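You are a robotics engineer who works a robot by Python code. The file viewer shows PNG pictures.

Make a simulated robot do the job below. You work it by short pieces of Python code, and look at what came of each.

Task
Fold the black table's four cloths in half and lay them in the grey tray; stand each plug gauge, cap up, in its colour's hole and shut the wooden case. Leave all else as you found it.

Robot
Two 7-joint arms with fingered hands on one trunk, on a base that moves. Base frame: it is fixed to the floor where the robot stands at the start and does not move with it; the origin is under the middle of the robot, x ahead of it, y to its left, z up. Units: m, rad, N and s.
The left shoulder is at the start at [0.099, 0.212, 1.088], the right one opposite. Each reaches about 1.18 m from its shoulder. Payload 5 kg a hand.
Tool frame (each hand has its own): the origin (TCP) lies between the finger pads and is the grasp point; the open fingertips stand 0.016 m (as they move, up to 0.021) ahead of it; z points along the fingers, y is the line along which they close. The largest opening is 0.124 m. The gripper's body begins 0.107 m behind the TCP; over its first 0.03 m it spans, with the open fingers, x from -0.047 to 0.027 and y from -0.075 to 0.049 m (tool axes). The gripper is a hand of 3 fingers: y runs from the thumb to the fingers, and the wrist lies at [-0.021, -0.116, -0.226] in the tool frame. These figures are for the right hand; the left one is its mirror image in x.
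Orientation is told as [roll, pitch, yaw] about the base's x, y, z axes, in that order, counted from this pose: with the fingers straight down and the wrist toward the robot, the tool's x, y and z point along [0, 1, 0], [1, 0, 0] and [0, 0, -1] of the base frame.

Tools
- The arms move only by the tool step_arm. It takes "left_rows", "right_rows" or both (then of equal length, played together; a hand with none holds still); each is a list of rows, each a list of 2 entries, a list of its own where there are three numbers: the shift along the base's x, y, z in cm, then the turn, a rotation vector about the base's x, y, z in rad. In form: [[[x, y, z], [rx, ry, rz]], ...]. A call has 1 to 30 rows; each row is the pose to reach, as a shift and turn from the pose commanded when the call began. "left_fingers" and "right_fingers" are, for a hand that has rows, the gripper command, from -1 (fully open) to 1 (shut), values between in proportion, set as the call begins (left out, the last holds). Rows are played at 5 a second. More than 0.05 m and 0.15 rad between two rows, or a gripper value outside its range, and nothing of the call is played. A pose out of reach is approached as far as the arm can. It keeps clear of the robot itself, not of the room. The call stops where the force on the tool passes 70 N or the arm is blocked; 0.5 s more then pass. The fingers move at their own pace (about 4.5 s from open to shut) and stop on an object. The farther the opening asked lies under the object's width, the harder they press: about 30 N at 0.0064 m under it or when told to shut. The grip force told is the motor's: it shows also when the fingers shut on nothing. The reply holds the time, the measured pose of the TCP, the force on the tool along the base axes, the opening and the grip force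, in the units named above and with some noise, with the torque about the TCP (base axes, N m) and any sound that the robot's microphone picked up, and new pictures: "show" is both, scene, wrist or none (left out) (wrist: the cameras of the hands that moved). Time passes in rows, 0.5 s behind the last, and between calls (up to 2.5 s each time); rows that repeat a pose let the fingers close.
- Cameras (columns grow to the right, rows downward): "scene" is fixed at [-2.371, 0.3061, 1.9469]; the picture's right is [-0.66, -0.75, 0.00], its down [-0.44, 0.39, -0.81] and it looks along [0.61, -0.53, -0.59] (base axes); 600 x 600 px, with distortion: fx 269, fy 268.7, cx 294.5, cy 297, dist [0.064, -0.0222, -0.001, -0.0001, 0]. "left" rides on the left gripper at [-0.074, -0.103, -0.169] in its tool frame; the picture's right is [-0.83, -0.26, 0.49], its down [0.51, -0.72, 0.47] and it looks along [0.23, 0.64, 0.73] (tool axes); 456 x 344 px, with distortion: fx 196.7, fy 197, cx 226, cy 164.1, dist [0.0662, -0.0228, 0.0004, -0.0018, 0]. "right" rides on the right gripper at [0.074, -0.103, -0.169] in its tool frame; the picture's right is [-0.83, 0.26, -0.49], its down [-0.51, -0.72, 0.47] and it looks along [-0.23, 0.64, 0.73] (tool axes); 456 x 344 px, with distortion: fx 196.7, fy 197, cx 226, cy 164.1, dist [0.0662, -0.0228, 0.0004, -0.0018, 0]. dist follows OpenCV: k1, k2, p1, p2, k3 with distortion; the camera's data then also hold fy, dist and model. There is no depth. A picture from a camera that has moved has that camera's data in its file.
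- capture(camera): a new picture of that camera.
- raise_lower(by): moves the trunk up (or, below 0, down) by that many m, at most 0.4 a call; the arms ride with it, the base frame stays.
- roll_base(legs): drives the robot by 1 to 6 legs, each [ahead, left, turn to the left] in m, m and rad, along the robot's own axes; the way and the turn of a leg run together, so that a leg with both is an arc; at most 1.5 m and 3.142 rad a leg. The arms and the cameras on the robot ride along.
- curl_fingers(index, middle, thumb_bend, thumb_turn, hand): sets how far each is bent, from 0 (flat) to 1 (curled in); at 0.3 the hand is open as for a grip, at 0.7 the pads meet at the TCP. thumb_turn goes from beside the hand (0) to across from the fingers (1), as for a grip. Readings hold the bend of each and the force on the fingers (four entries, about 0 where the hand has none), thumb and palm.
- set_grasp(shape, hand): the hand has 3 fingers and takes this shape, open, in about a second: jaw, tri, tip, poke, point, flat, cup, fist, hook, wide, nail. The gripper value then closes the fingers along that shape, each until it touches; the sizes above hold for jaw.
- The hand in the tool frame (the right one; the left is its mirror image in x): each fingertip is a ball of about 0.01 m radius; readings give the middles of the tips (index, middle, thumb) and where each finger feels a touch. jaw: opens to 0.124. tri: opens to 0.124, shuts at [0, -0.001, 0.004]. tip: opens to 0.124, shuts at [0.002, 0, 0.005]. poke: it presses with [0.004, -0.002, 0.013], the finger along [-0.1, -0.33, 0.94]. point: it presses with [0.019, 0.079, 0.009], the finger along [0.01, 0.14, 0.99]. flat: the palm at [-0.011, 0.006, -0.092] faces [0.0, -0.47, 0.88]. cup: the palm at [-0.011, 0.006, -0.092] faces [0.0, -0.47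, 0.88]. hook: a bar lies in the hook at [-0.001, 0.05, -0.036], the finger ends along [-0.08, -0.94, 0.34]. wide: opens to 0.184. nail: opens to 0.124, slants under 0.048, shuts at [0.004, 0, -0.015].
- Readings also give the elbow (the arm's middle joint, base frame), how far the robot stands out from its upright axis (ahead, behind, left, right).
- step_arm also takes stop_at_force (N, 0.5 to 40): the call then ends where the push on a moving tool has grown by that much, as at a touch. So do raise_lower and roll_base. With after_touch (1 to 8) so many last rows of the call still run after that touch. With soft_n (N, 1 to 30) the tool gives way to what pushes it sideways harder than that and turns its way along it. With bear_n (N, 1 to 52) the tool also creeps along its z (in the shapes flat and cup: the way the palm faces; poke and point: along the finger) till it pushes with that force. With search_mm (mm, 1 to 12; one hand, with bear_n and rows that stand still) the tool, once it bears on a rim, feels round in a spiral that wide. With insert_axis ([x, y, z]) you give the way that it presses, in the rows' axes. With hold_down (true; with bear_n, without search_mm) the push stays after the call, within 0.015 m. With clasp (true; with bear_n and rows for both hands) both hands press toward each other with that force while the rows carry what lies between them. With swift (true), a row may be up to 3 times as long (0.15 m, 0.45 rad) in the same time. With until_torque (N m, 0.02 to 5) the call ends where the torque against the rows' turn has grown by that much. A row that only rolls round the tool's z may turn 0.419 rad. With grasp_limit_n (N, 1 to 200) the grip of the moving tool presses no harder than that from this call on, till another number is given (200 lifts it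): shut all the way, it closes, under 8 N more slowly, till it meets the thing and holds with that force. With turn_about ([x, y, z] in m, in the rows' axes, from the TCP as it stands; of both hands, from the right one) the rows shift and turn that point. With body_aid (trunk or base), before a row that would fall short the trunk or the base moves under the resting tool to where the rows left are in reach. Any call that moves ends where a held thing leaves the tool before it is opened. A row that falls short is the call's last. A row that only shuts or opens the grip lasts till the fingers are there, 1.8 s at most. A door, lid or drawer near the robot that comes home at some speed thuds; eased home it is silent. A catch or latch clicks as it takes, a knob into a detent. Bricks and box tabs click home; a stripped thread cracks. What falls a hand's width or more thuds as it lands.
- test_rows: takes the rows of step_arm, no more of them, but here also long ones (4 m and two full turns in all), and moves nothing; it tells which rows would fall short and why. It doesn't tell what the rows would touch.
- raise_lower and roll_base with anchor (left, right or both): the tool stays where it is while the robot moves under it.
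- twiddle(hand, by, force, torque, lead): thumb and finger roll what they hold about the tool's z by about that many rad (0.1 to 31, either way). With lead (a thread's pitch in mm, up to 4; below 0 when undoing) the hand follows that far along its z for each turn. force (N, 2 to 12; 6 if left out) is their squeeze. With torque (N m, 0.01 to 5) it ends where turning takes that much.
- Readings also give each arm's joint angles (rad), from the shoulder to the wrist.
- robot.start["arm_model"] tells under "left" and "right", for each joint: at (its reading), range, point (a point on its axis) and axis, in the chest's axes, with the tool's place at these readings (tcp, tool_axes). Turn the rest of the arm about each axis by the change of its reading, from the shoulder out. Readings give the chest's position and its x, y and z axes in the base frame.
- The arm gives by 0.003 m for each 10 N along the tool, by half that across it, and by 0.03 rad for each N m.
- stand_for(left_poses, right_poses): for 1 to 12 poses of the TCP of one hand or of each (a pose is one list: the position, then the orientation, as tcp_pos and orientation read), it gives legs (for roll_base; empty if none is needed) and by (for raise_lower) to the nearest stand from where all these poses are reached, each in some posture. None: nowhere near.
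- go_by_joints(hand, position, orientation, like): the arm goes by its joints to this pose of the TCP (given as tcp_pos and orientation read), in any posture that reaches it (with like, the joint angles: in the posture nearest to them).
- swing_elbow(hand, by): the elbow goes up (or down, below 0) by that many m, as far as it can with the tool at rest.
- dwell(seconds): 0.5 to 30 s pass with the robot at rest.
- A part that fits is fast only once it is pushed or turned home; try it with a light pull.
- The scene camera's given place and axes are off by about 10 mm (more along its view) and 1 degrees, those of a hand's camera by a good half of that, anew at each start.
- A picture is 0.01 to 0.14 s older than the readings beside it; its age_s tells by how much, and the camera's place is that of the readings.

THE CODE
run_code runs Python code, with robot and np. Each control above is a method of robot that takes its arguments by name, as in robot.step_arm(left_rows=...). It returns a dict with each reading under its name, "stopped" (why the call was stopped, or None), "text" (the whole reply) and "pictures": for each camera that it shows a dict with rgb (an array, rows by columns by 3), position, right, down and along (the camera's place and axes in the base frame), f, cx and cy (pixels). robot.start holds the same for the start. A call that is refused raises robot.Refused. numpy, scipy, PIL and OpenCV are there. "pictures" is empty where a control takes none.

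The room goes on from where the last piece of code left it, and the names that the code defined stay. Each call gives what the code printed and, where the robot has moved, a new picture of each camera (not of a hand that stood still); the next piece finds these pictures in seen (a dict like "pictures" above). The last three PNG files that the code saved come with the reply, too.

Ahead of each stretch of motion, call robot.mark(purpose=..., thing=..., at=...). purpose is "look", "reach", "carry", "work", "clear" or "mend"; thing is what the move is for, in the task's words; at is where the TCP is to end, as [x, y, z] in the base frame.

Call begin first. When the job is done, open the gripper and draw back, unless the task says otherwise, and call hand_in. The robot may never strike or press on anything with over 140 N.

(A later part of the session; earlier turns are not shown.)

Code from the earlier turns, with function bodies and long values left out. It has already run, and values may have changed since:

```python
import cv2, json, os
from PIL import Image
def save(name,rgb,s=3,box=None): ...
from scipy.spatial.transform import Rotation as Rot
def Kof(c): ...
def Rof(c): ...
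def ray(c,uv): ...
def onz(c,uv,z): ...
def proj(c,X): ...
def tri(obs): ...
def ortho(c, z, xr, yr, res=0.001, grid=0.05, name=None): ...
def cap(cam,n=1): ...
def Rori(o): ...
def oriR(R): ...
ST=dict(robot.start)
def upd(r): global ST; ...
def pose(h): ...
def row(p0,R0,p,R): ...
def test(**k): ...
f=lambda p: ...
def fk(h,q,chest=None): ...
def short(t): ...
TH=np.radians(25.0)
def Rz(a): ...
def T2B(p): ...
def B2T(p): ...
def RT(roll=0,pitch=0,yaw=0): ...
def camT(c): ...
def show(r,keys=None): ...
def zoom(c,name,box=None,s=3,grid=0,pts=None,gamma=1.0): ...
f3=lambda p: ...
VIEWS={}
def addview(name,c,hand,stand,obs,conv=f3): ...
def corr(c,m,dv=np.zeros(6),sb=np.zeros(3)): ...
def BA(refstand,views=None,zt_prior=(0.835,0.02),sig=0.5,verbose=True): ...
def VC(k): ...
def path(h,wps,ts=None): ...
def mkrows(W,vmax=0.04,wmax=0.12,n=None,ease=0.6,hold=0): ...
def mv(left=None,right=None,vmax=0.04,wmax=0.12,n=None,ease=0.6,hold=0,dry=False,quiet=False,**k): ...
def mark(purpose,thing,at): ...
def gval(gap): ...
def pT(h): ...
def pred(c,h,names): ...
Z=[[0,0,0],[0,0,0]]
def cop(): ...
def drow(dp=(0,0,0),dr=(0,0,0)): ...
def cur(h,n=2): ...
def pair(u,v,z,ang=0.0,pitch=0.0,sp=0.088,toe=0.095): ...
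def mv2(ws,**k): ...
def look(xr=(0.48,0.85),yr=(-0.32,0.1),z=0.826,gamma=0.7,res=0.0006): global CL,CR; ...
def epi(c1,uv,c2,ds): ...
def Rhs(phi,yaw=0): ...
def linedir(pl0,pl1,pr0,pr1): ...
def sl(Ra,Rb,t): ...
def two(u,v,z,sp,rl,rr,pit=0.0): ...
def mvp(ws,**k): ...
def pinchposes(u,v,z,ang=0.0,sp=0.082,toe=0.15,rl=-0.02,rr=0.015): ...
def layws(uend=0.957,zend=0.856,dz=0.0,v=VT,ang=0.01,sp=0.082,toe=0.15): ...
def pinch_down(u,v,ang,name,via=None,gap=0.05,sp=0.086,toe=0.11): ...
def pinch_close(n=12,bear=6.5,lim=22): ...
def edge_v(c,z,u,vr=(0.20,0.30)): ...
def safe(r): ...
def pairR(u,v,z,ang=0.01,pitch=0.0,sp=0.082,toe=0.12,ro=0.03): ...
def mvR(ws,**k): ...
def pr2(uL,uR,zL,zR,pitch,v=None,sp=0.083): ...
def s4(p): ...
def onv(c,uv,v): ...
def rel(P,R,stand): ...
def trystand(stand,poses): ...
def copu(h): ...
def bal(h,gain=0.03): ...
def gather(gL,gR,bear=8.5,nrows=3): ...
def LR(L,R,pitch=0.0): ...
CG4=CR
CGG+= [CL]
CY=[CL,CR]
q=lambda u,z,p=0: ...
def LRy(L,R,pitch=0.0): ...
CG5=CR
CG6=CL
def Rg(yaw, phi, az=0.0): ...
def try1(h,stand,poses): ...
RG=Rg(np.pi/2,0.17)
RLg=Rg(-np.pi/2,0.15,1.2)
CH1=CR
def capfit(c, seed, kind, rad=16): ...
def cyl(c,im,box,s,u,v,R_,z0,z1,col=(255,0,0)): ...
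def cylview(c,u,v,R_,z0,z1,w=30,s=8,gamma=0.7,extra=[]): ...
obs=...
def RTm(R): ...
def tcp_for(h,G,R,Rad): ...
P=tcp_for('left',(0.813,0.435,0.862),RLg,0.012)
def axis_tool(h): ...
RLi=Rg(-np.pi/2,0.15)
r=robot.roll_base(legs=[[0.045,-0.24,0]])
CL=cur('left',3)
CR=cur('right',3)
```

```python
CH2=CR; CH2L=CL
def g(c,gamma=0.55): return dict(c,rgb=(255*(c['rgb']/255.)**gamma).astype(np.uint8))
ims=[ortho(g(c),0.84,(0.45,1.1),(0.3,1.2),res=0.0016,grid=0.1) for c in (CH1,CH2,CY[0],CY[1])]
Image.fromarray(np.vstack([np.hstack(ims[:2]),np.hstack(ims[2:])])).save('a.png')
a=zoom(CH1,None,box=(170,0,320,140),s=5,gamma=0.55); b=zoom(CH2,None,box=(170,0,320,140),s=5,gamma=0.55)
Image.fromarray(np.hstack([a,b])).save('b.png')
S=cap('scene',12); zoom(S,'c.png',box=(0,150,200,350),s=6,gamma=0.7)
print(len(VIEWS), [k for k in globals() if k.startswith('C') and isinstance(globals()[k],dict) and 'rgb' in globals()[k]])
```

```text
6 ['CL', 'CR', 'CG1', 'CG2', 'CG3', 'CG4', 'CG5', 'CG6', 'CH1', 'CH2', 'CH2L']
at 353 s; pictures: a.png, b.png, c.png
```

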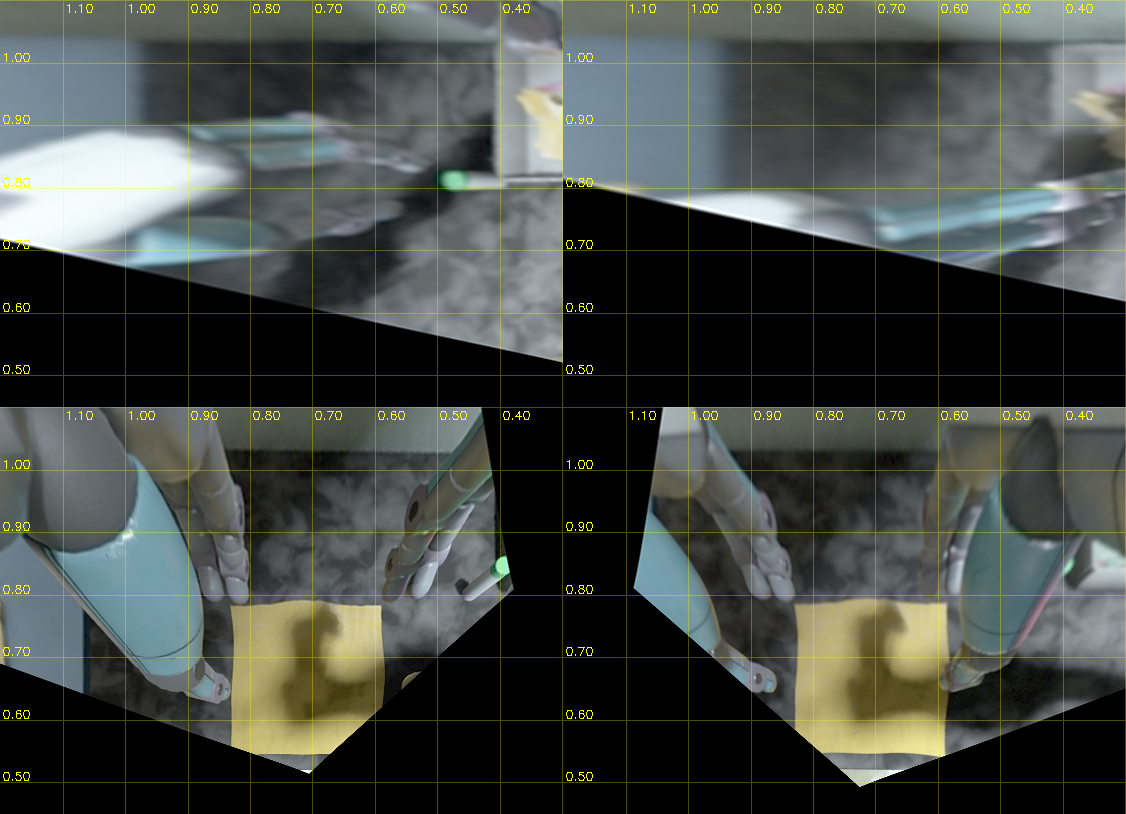

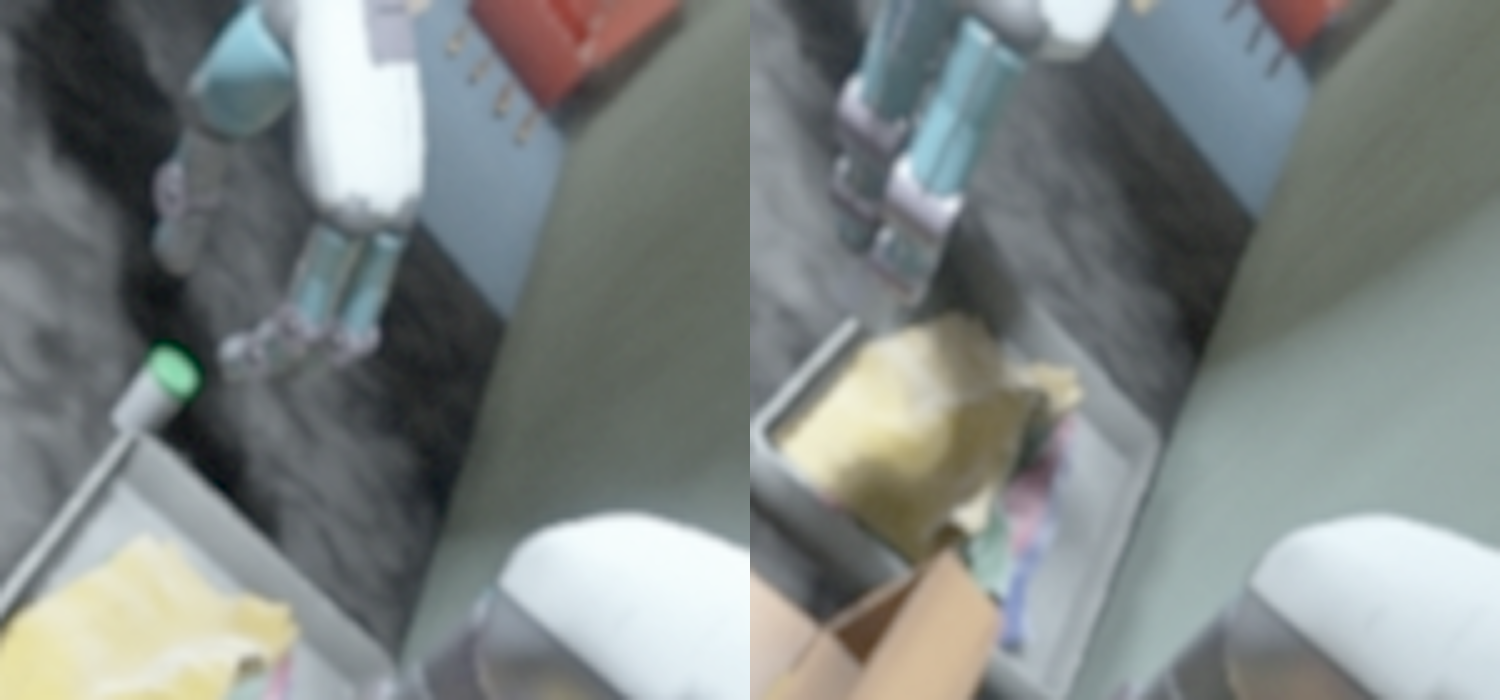

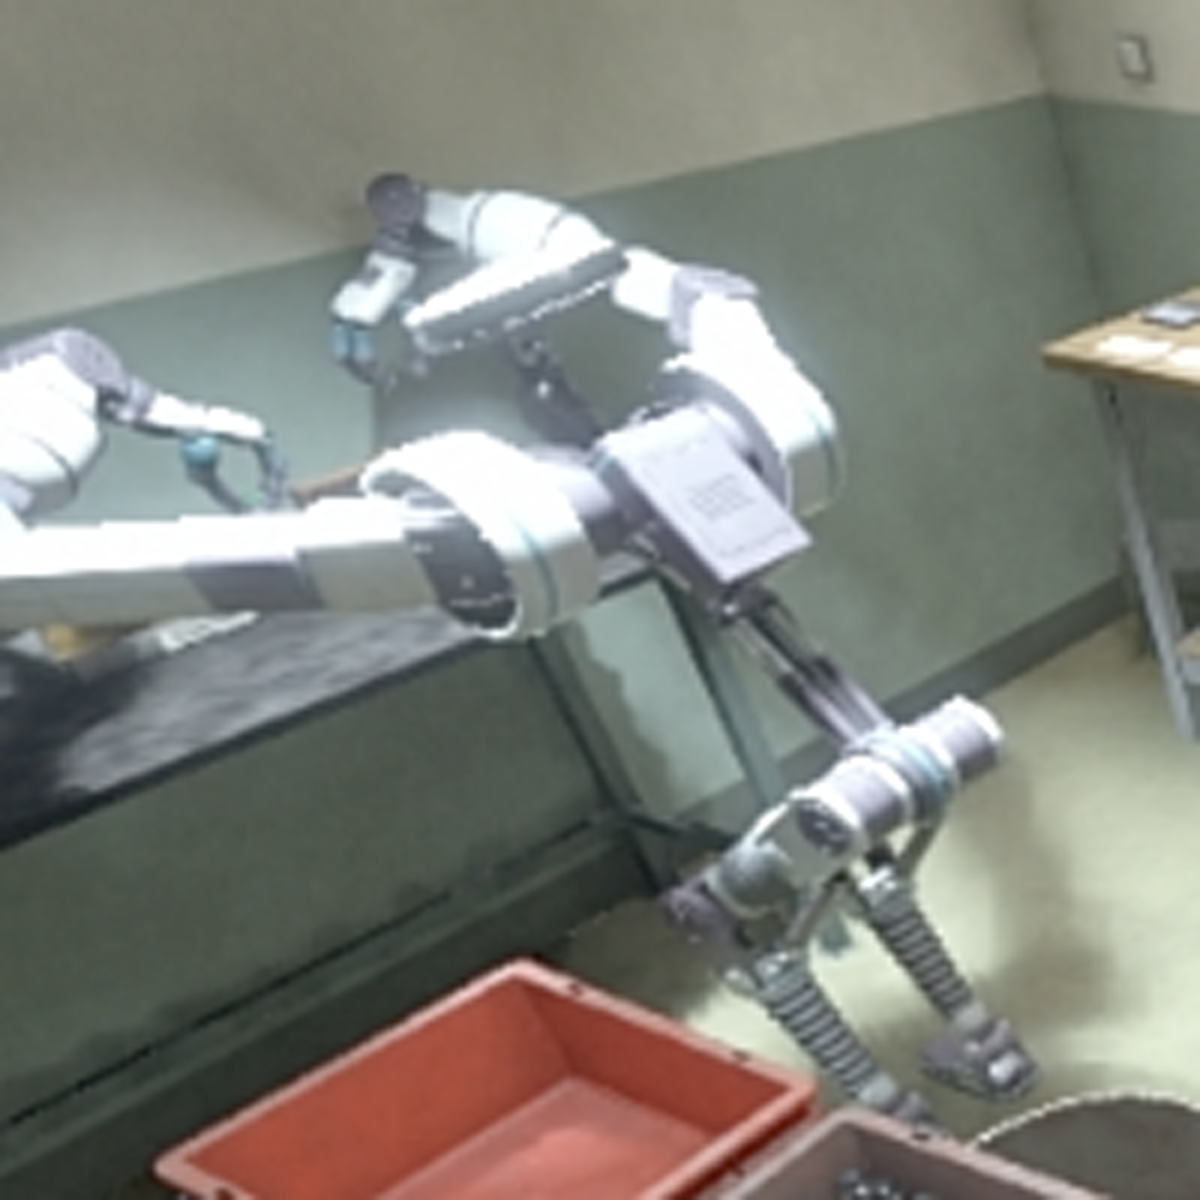

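```python
HOLE={'red':(0.8627,-0.0337,0.008),'yellow':(0.8623,-0.0751,0.010),'green':(0.8622,-0.1205,0.012),'blue':(0.8619,-0.1693,0.014),'white':(0.8603,-0.2237,0.0165)}
def holeview(c,z=0.857,xr=(0.80,0.91),yr=(-0.28,0.01),res=0.0002,gamma=0.8,H=None):
    im=np.ascontiguousarray(ortho(g(c,gamma),z,xr,yr,res=res,grid=0))
    for k,(u,v,R_) in (H or HOLE).items():
        cv2.circle(im,(int((yr[1]-v)/res*16),int((xr[1]-u)/res*16)),int(R_/res*16),(0,255,255),1,cv2.LINE_AA,4)
    return im
CH2=cur('right',8); CH2L=cur('left',8)
Image.fromarray(np.vstack([holeview(CH2),holeview(CH2L),holeview(CH1)])).save('a.png')
GA={'blue':(1.0144,-0.0856,0.014),'white':(1.0085,-0.165,0.0165),'red':(1.0095,-0.2467,0.008)}
Image.fromarray(np.hstack([cylview(CH2,*GA[k],0.824,0.874,w=20,s=10) for k in GA]+[cylview(CH1,*GA['blue'],0.824,0.874,w=20,s=10)])).save('b.png')
ortho(g(CH2,0.6),0.824,(0.93,1.09),(-0.33,0.1),res=0.0003,grid=0.01,name='c.png');
```

```text
at 353 s; pictures: a.png, b.png, c.png
```

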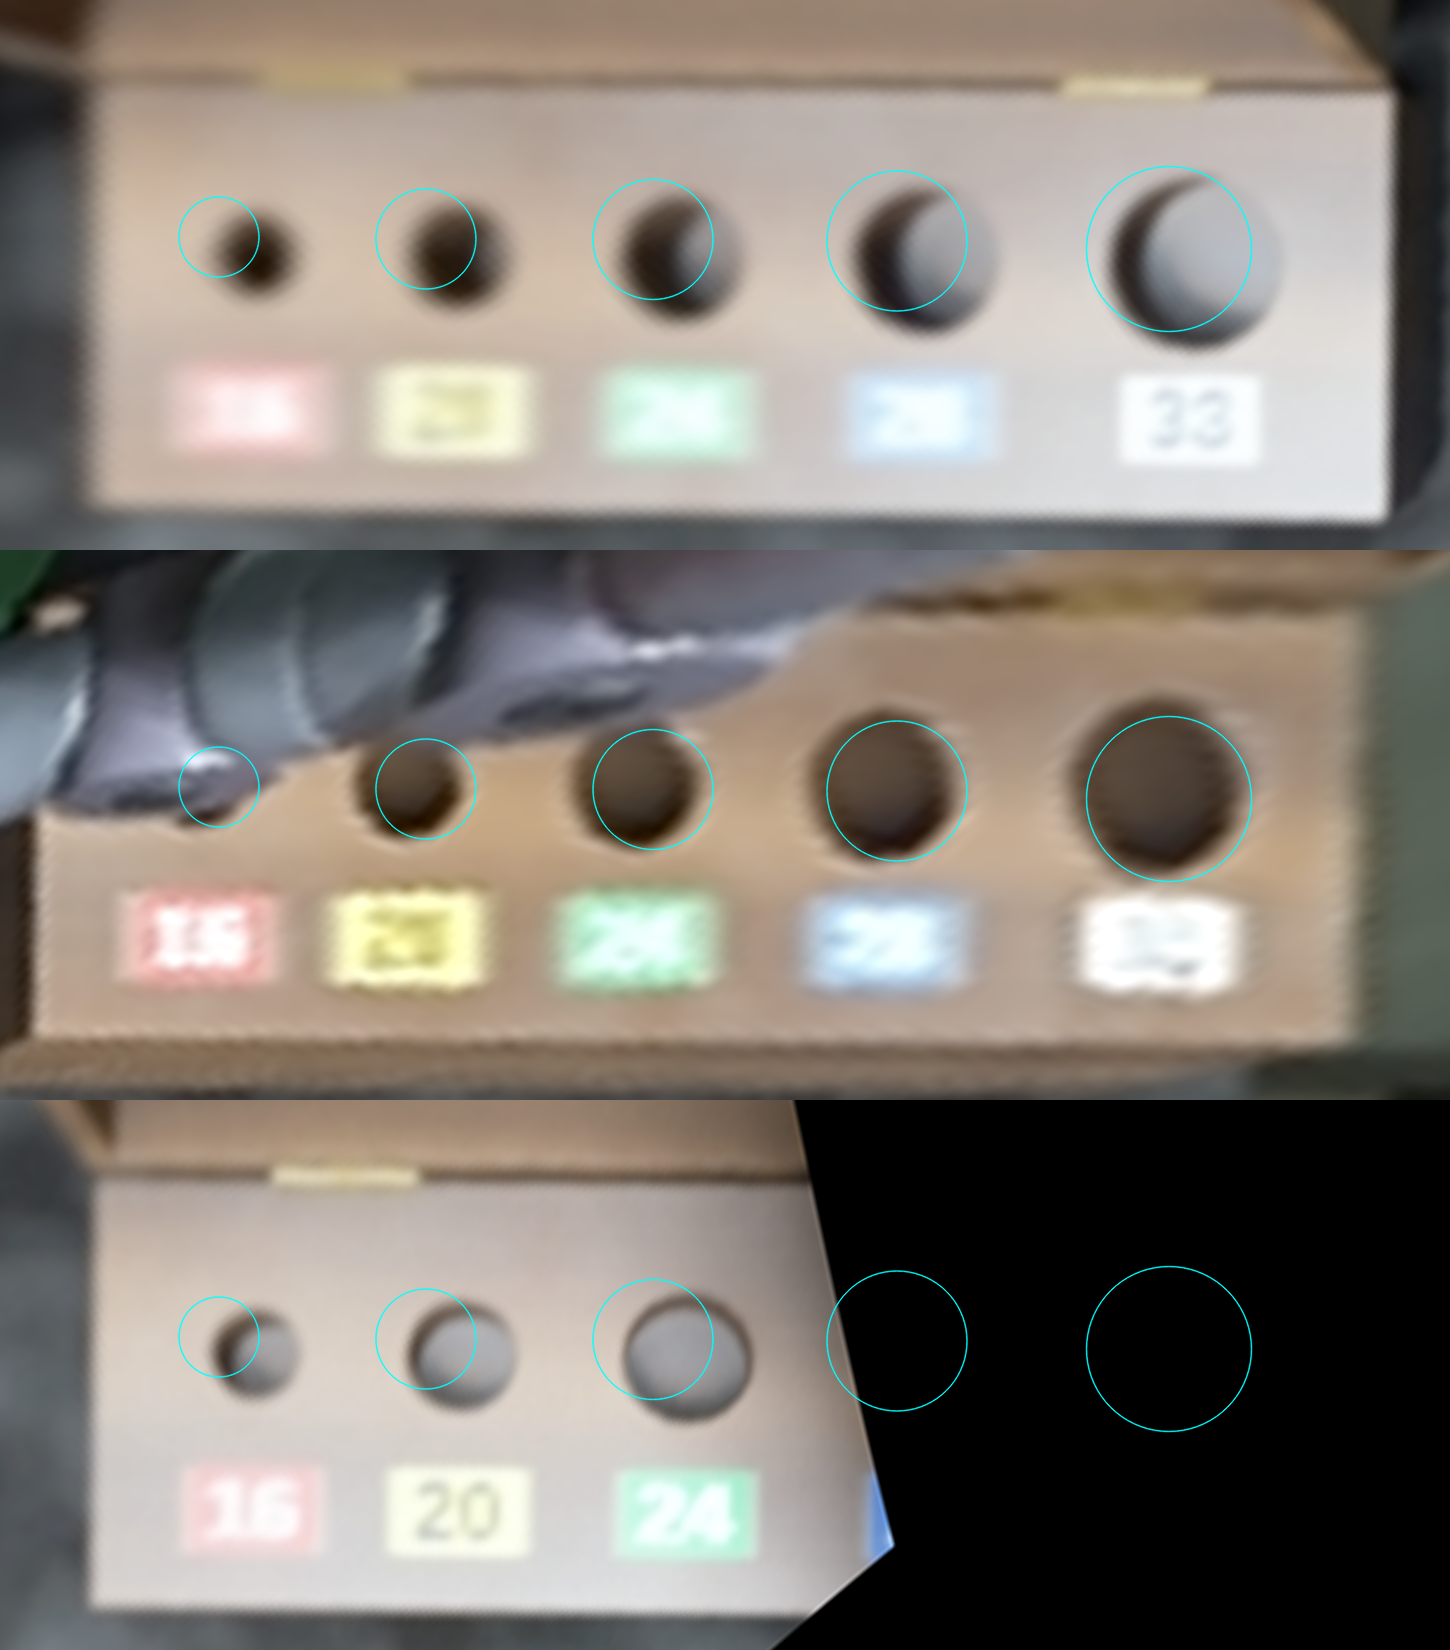

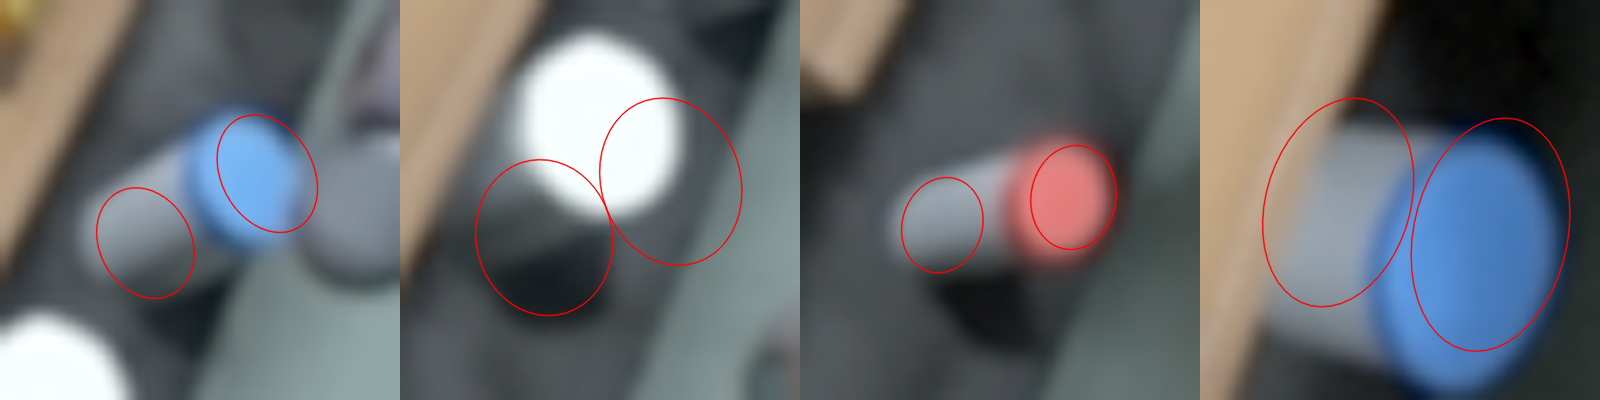

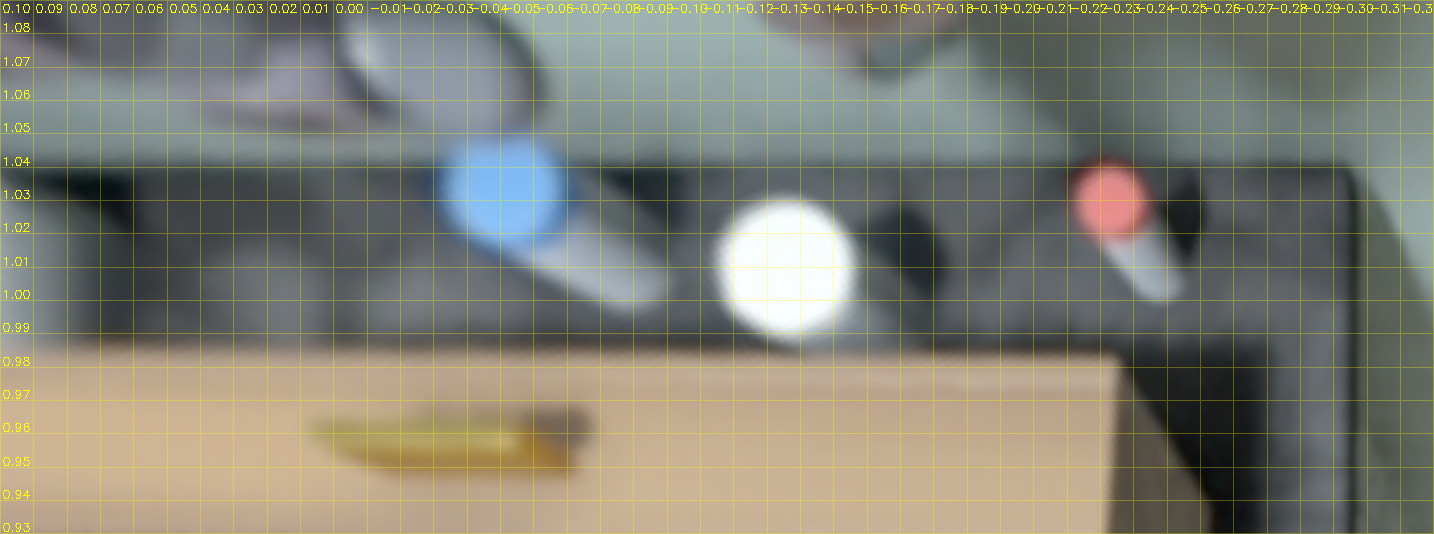

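```python
Pl=np.array([0.88,0.335,0.9655]); Rl=Rori([-0.021,-0.06,-0.116])
def ontool(c,px,P,R,x):
    o,d=ray(c,f3(px)); o=R.T@(o-P); d=R.T@d; t=(x-o[0])/d[0]; return (o+t*d).round(4)
for n,px,x in[('tip',(285,320),-0.008),('DIP',(343,301),-0.020),('DIP edge',(362,301),-0.020),('PIP',(377,222),-0.021),('PIP edge',(406,215),-0.021),('prox back',(388,60),-0.012),('thumb tip',(105,385),0),('thumb IP',(45,360),-0.013),('thumb IP low',(45,397),-0.013)]:
    print(n,ontool(CG4,px,Pl,Rl,x))
# lid corners from the two opposite views
print('rim TR',tri([(CH2,f3((413,661))),(CG5,f3((1205,975)))]))
print('rim TL',tri([(CH2,f3((628,330))),(CH1,f3((552,668))),(CG4,f3((975,815)))]))
print('back TL',tri([(CH2,f3((660,366))),(CH1,f3((608,708))),(CG4,f3((962,738)))]))
print('back TR',onv(CH2,f3((490,712)),-0.267),onv(CH2,f3((413,661)),-0.267),onv(CH2,f3((397,724)),-0.267),onv(CH2,f3((330,685)),-0.267))
print('tab',tri([(CH2,f3((602,436))),(CH1,f3((472,995)))]))
```

```text
tip [-0.008   0.0227  0.0044]
DIP [-0.02    0.0333 -0.0097]
DIP edge [-0.02   0.041 -0.006]
PIP [-0.021   0.0439 -0.0378]
PIP edge [-0.021   0.0555 -0.0367]
prox back [-0.012   0.0537 -0.0778]
thumb tip [ 0.     -0.0257  0.0118]
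thumb IP [-0.013  -0.0401 -0.0207]
thumb IP low [-0.013  -0.0432 -0.0095]
rim TR (array([ 0.9068648 , -0.26679762,  0.94447772]), [0.000849294514579683, 0.0008492945145796496])
rim TL (array([ 0.91103857, -0.00802729,  0.94139336]), [0.0012652705750412954, 0.0009304573942496288, 0.0003473781131947241])
back TL (array([ 0.94721604, -0.00754846,  0.93626816]), [0.003464048014305002, 0.002627371433237549, 0.0013246077816432681])
back TR [ 0.94767718 -0.267       0.93409873] [ 0.90606383 -0.267       0.94428072] [ 0.9340718  -0.267       0.84343415] [ 0.89397979 -0.267       0.8536493 ]
tab (array([ 0.92564715, -0.11980845,  0.9600043 ]), [0.0008785410864063166, 0.0008785410864064705])
at 353 s; pictures: none, as the robot has not moved
```

```python
HELD={}
def set_held(h,Rpick,Ppick,Rad,ztab):
    c,rr,zc=axis_tool(h); Rt=RTm(Rpick); ct=np.array([c[0],c[1],zc]); up=Rt.T@np.array([0,0,1.0])
    zc_w=(np.array(Ppick)+Rt@ct)[2]; HELD[h]=dict(c=ct,up=up,bot=ct-up*(zc_w-ztab),R=Rad); print(HELD[h],rr)
set_held('left',Rz(TH)@Rori([0.152,-0.001,-0.371]),(0.8106,0.4319,0.8654),0.012,0.824)
def botpos(h): 
    p,R=pose(h); return B2T(p)+RTm(R)@HELD[h]['bot']
def tcp_bot(h,B,R): return np.array(B)-RTm(R)@HELD[h]['bot']
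P=tcp_bot('left',(0.8622,-0.1205,0.872),RLi); print(P)
mark('carry','green plug gauge',P-np.array([0,0,0.034]))
mv(left=[(np.array([0.845,-0.05,0.965]),RLi),(P+np.array([0,0,0.015]),RLi),(P,RLi)],right=[(np.array([0.975,-0.24,1.035]),RG),(np.array([0.985,-0.247,1.03]),RG),(np.array([0.988,-0.249,1.028]),RG)],vmax=0.035)
CL=cur('left',6); CR=cur('right',4); CH3=CR
def heldview(h,c,hole,w=30,s=12,gamma=0.7,zt=0.857):
    B=botpos(h); Rad=HELD[h]['R']
    return cylview(c,B[0],B[1],Rad,B[2],B[2]+0.05,w=w,s=s,gamma=gamma,extra=[(hole[0],hole[1],Rad+0.0008,zt,zt)])
Image.fromarray(heldview('left',CL,HOLE['green'],w=40,s=12)).save('a.png')
zoom(CL,'b.png',gamma=0.7); zoom(CR,'c.png',gamma=0.7); print(botpos('left'),axis_tool('left'))
```

```text
{'c': array([ 0.00667697, -0.00036577,  0.00456667]), 'up': array([ 0.1514153 ,  0.001     , -0.98846973]), 'bot': array([ 0.00093884, -0.00040367,  0.04202633]), 'R': 0.012} 0.011704891307085347
[ 0.85499136 -0.12090367  0.91341412]
t 355.3 stopped: None
left T [ 0.8555 -0.1202  0.9131] ori [ 0.15  -0.002 -1.572] F [ 0.4  0.7 -1.3] gap 0.0125 grip 15.0 ff [6.5, 9.1, 0.1, 0.0, 11.6, 0.1] elbow [0.6  0.36 1.08]
right T [ 0.9878 -0.2486  1.0278] ori [-0.164  0.002  1.575] F [0.3 0.6 0.3] gap 0.031 grip 0.1 ff [0.0, 0.1, 0.0, 0.0, 0.1, 0.1] elbow [ 0.56 -0.46  1.12]
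base T [ 0.047 -0.002] 0.0167
  > left joints allow a turn about the tool's z of: [1.745, -3.491]
  > right joints allow a turn about the tool's z of: [4.189, -0.698]
[ 0.86275399 -0.1199241   0.87168516] (array([ 0.00741218, -0.00040328]), np.float64(0.011497495181503451), np.float64(0.0043))
at 355 s; pictures: scene, right, left, a.png, b.png, c.png
```

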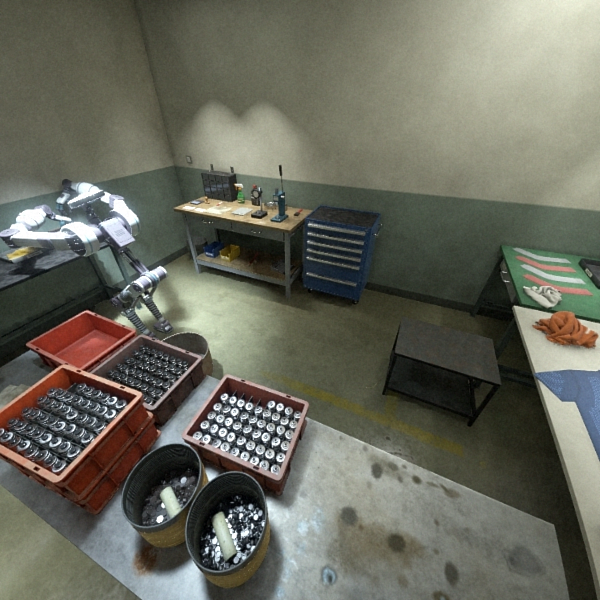

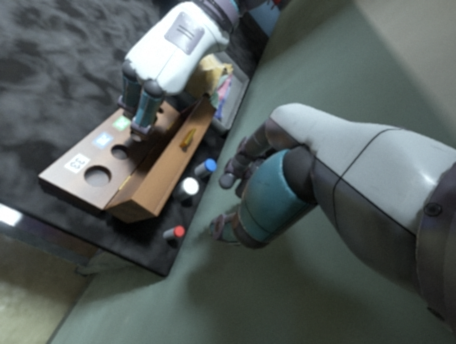

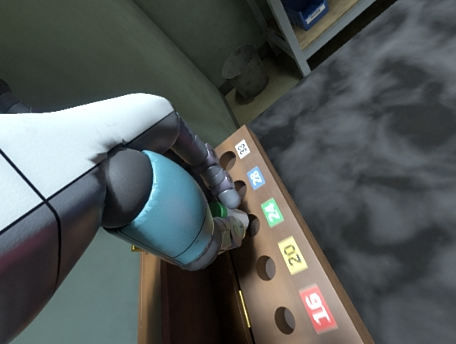

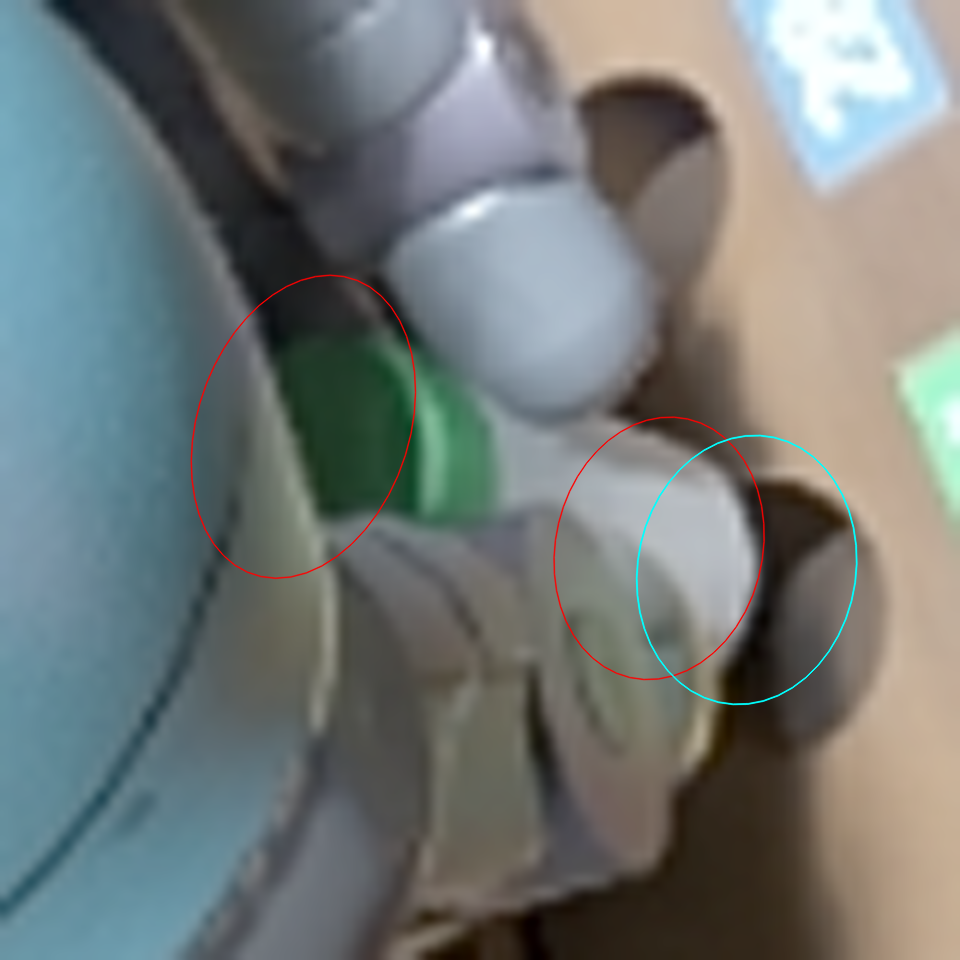

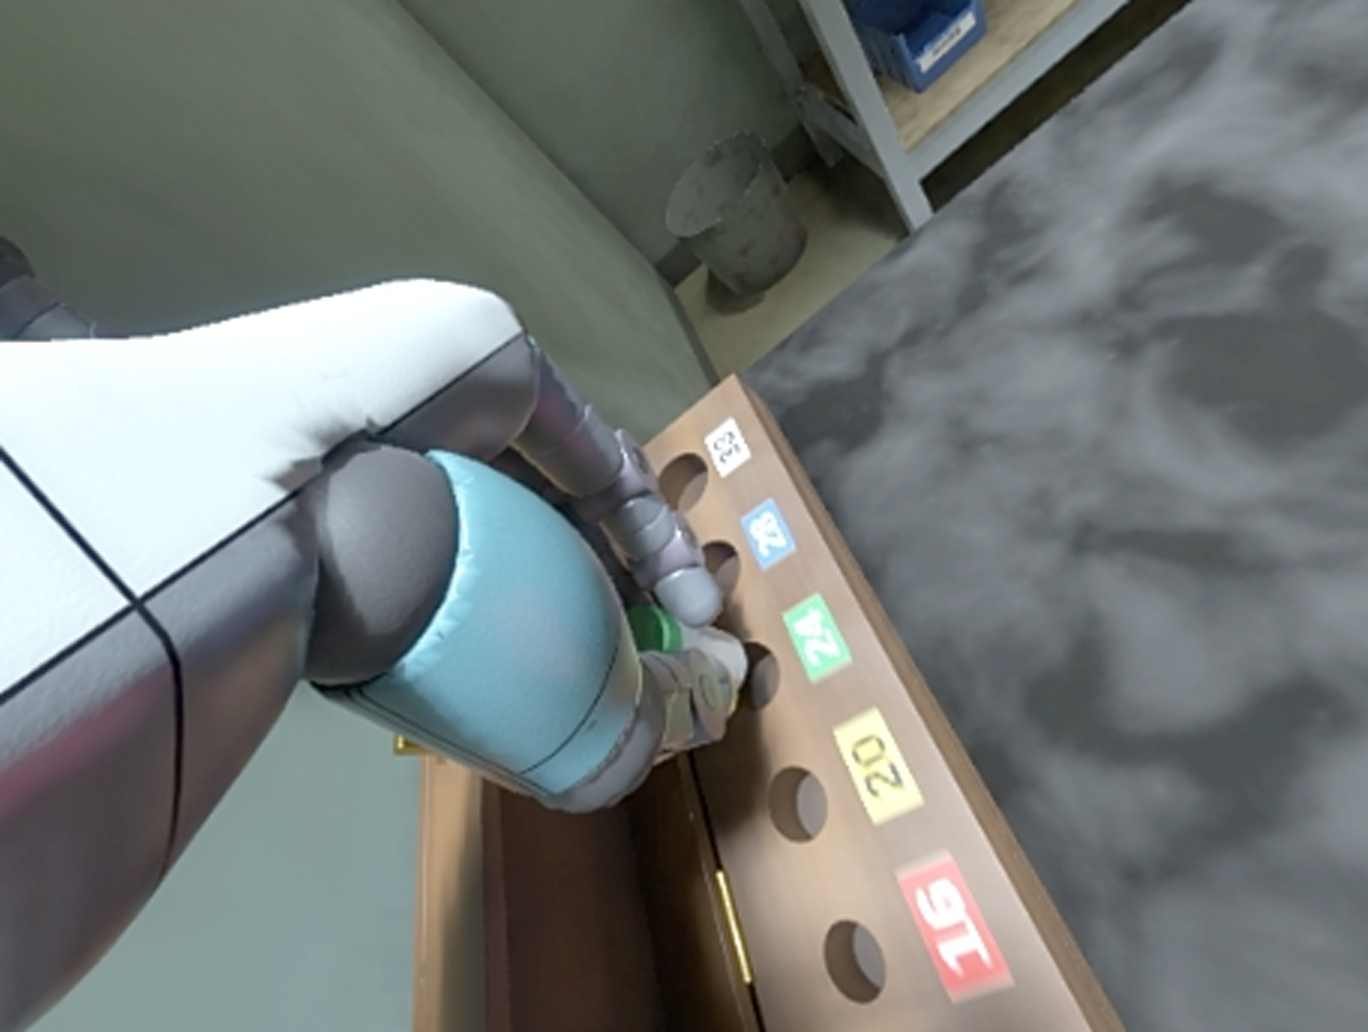

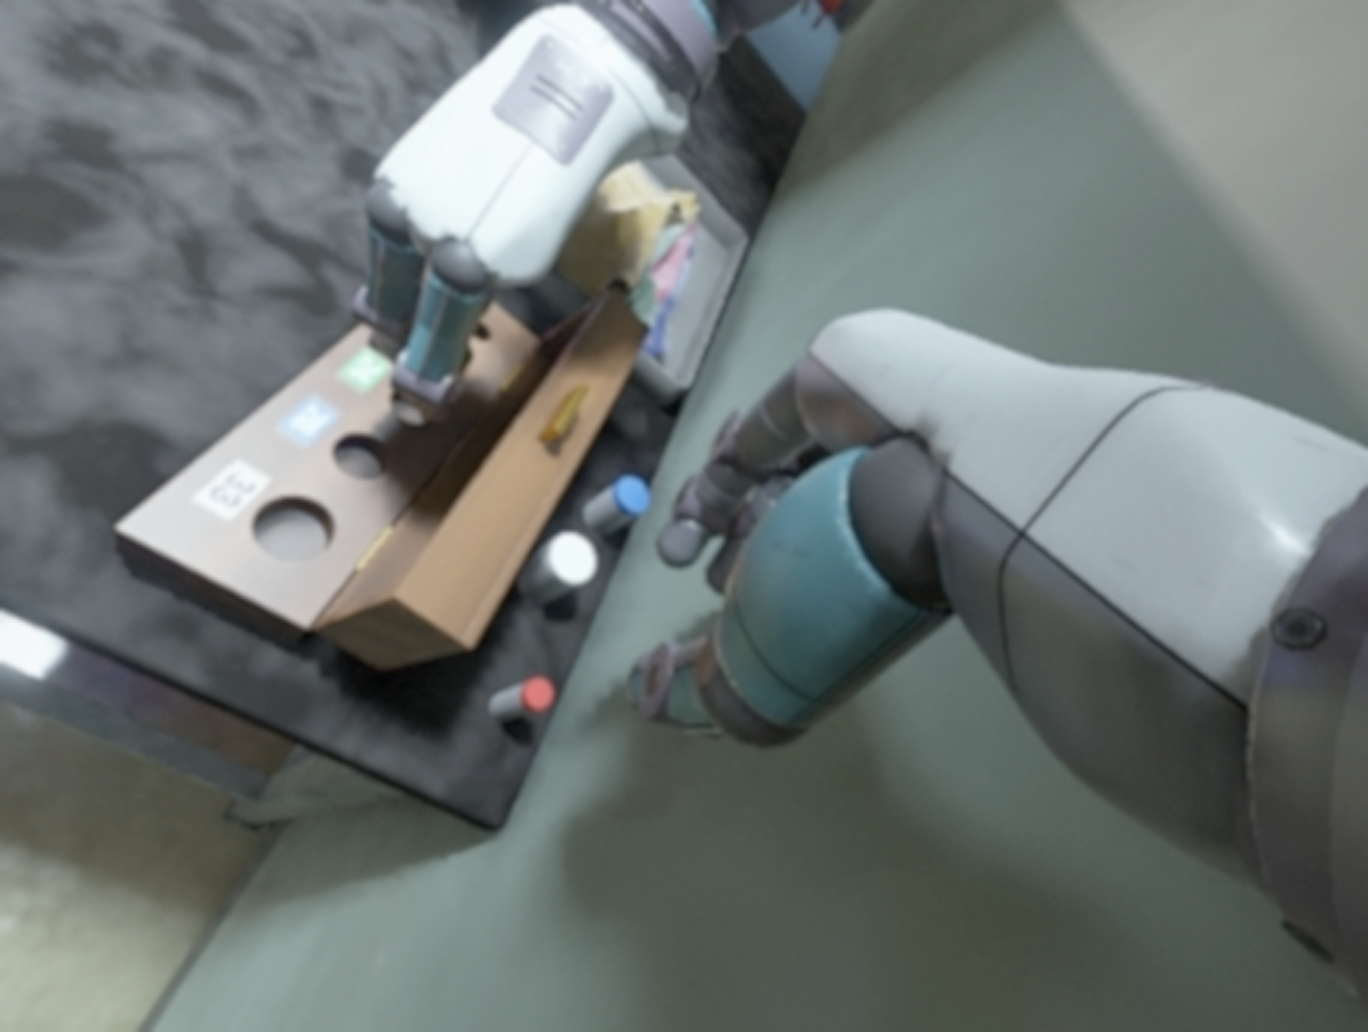

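```python
from scipy.optimize import least_squares
def boxof(c,P3,w):
    p=proj(c,np.array([P3]))[0]; x,y=int(p[0]),int(p[1]); x=int(np.clip(x,w,456-w)); y=int(np.clip(y,w,344-w)); return (x-w,y-w,x+w,y+w)
def unz(box,s,pts): return (np.array(pts,float)+.5)/s-.5+np.array(box[:2])
def circ3(C,a,R_,n=360):
    a=a/np.linalg.norm(a); e1=np.cross(a,[0,1,0]); e1/=np.linalg.norm(e1); e2=np.cross(a,e1); t=np.linspace(0,2*np.pi,n)
    return C+R_*(np.cos(t)[:,None]*e1+np.sin(t)[:,None]*e2)
def dcirc(c,C,a,R_,pts):
    q=proj(c,circ3(C,a,R_,720)); return np.array([np.linalg.norm(q-p,axis=1).min() for p in pts])
def dsil(c,C,a,R_,pts):
    out=[]
    for p in pts:
        o,d=ray(c,p); n=np.cross(d,a); n/=np.linalg.norm(n); out.append((abs((C-o)@n)-R_)/0.001)
    return np.array(out)
B=botpos('left'); box=boxof(CL,B+[0,0,0.025],40)
p_,R_=pose('left'); pt=B2T(p_); Rt=RTm(R_)
tips=np.array(ST['left_fingertips'])@Rt.T+pt
print('index tip proj',(proj(CL,tips[:1])[0]-box[:2]+.5)*12)
top=unz(box,12,[(385,345),(420,390),(440,450),(438,510),(290,340),(340,330)]); capl=unz(box,12,[(440,365),(480,410),(497,470),(487,512)])
sil=unz(box,12,[(600,418),(640,428)]); bot=unz(box,12,[(700,455),(740,510),(757,570),(750,620),(735,660)])
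cc,rr,zc=axis_tool('left'); Cw=pt+Rt@np.array([cc[0],cc[1],zc])
def res(x):
    Bq=x[:3]; a=np.array([x[3],x[4],1.0]); a/=np.linalg.norm(a)
    r_=np.r_[dcirc(CL,Bq+0.05*a,a,0.0122,top),dcirc(CL,Bq+(0.05-x[5])*a,a,0.0124,capl),dsil(CL,Bq,a,0.012,sil),dcirc(CL,Bq,a,0.0117,bot)]/0.4
    return np.r_[r_,(Bq+0.0379*a-Cw)/0.002,(x[5]-0.007)/0.002]
s_=least_squares(res,np.r_[B,0,0,0.007],x_scale=0.001,diff_step=None); print(s_.x.round(4),s_.cost,'model',B.round(4),'axis off',(s_.x[:3]+0.0379*np.array([s_.x[3],s_.x[4],1])-Cw).round(4))
Image.fromarray(holeview(CL,res=0.0002)).save('a.png')
```

```text
index tip proj [509.35333735 279.54391927]
[ 0.8648 -0.1182  0.871  -0.0276  0.07    0.0068] 5.6684156348244965 model [ 0.8628 -0.1199  0.8717] axis off [ 0.0002  0.0043 -0.0011]
at 355 s; pictures: a.png
```

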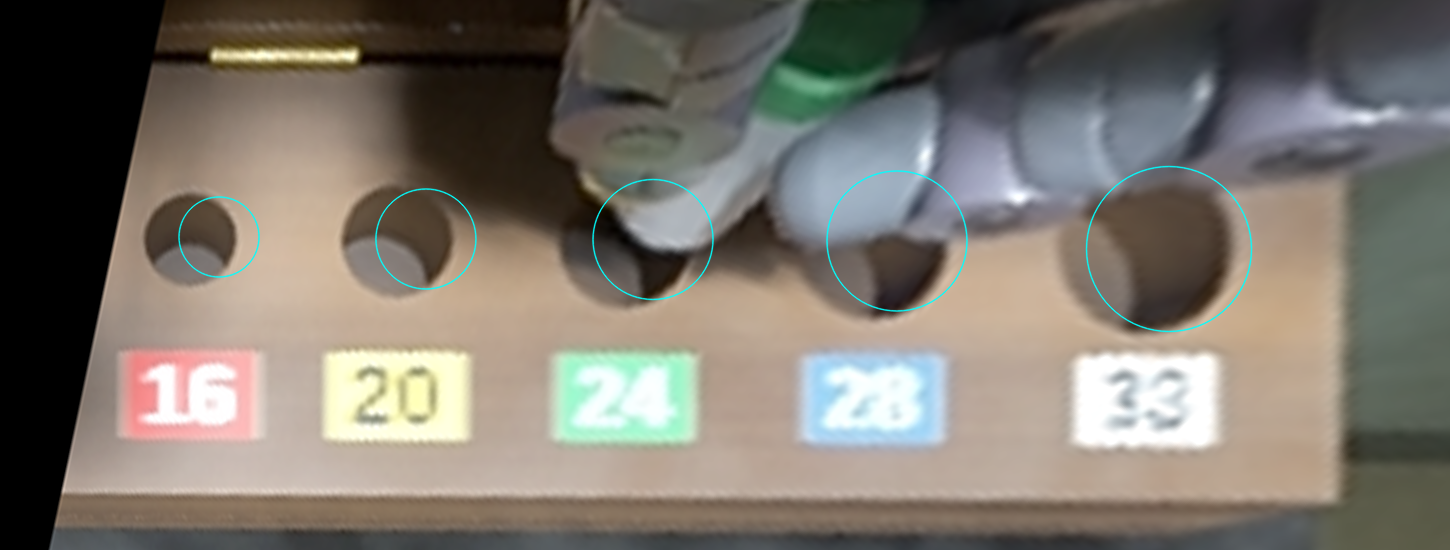

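```python
def nudge(h,dB,dr,n=3,**k):
    # move the held gauge's foot by dB and turn by dr (table axes) about it
    p,R=pose(h); b=RTm(R)@HELD[h]['bot']; rows=[]
    for i in range(1,n+1):
        f=i/n; Q=Rot.from_rotvec(np.array(dr,float)*f).as_matrix(); rows.append(drow(np.array(dB)*f+b-Q@b,np.array(dr,float)*f))
    r=robot.step_arm(**{h+'_rows':rows},**k); show(r); return r
GB=s_.x[:3]-B; GT=s_.x[3:5]
r=nudge('left',(-0.003,0.003,-0.011),(0.06,0.015,0))
CL=cur('left',6); B=botpos('left'); print(B+GB)
im=cylview(CL,B[0]+GB[0],B[1]+GB[1],0.012,B[2]+GB[2],B[2]+GB[2]+0.05,w=40,s=12,extra=[(0.862,-0.1154,0.013,0.857,0.857)]); Image.fromarray(im).save('a.png')
Image.fromarray(holeview(CL,res=0.0002)).save('b.png')
```

```text
t 356.4 stopped: None
left T [ 0.8526 -0.1199  0.9025] ori [ 0.133  0.061 -1.572] F [ 0.3  0.3 -1. ] gap 0.0125 grip 15.3 ff [6.4, 9.3, 0.0, 0.1, 11.7, 0.0] elbow [0.6  0.35 1.09]
right T [ 0.9876 -0.2488  1.0282] ori [-0.164  0.002  1.575] F [0.3 0.3 0.3] gap 0.031 grip 0.0 ff [0.0, 0.1, 0.0, 0.1, 0.0, 0.1] elbow [ 0.56 -0.46  1.12]
base T [ 0.047 -0.002] 0.0167
  > left joints allow a turn about the tool's z of: [1.571, -3.491]
[ 0.86115308 -0.11526604  0.86035675]
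at 356 s; pictures: scene, left, a.png, b.png
```

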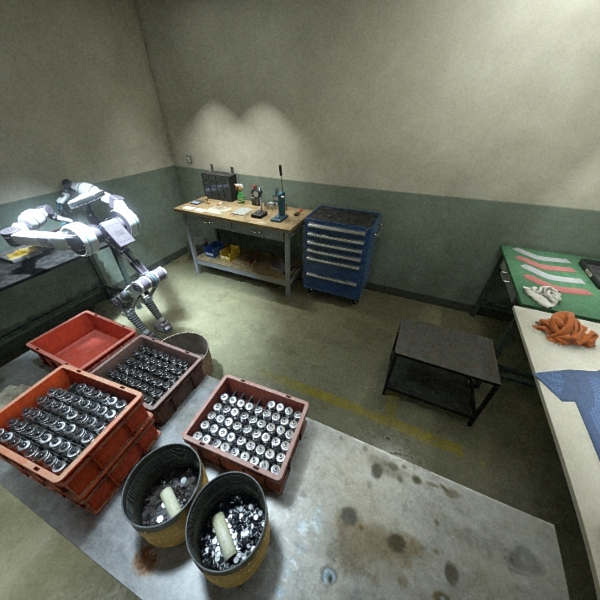

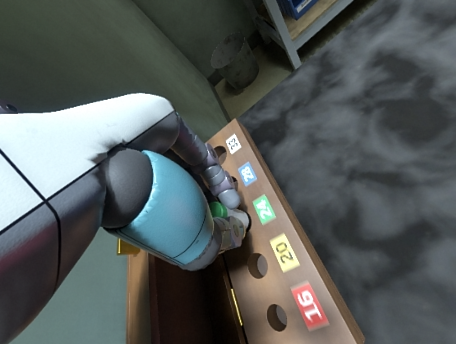

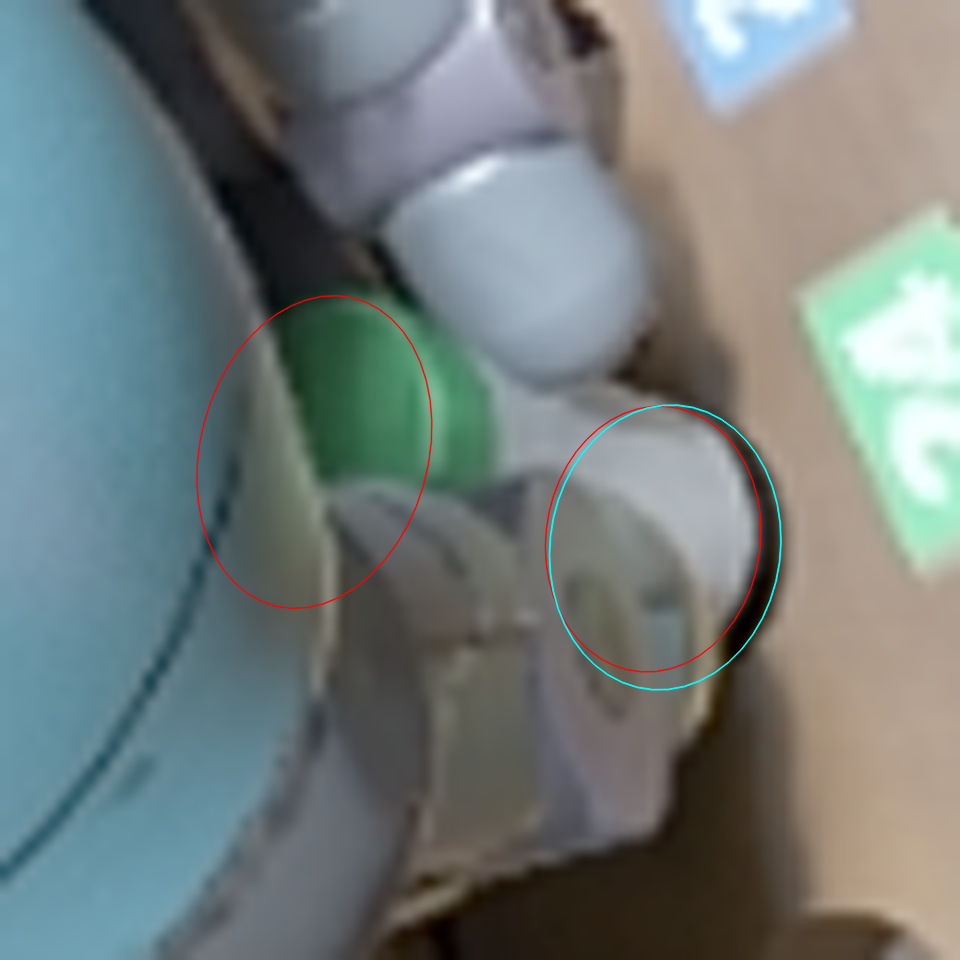

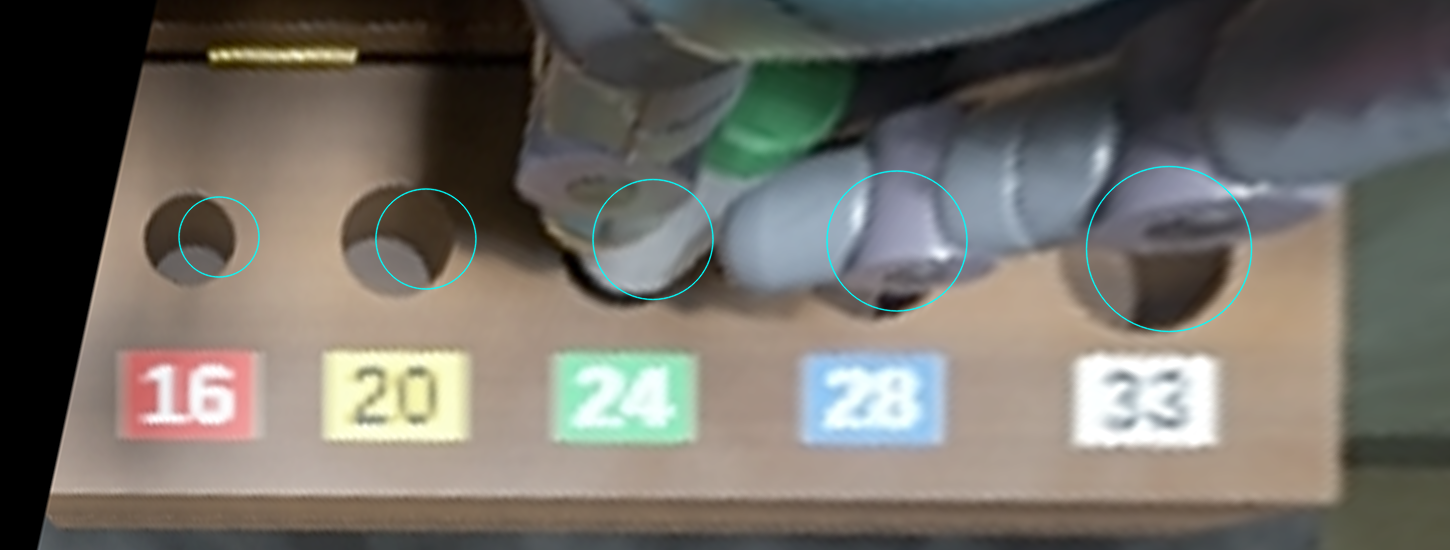

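```python
rows=[drow((0.0006,0,-z)) for z in (0.002,0.005,0.009,0.013,0.017,0.020,0.023,0.026)]
r=robot.step_arm(left_rows=rows,stop_at_force=4); show(r); print(botpos('left'),ST['left_moment'],axis_tool('left'))
CL=cur('left',4); B=botpos('left')
Image.fromarray(cylview(CL,B[0]+GB[0],B[1]+GB[1],0.012,B[2]+GB[2],B[2]+GB[2]+0.05,w=40,s=12,extra=[(0.862,-0.1154,0.013,0.857,0.857)])).save('a.png')
```

```text
t 358.3 stopped: None
left T [ 0.8533 -0.1199  0.8764] ori [ 0.132  0.059 -1.572] F [ 0.4  0.  -0.7] gap 0.013 grip 15.3 ff [6.8, 10.5, 0.0, 0.0, 12.3, 0.1] elbow [0.6  0.35 1.07]
right T [ 0.9875 -0.2486  1.0282] ori [-0.164  0.002  1.575] F [-0.1  0.3  0.1] gap 0.031 grip 0.1 ff [0.0, 0.0, 0.0, 0.1, 0.1, 0.0] elbow [ 0.56 -0.46  1.12]
base T [ 0.047 -0.002] 0.0167
  > left joints allow a turn about the tool's z of: [1.571, -3.491]
[ 0.85972159 -0.11709621  0.83495892] [0.0, 0.08, -0.03] (array([0.00775564, 0.00057122]), np.float64(0.011690884034448783), np.float64(0.0041333333333333335))
at 358 s; pictures: scene, left, a.png
```

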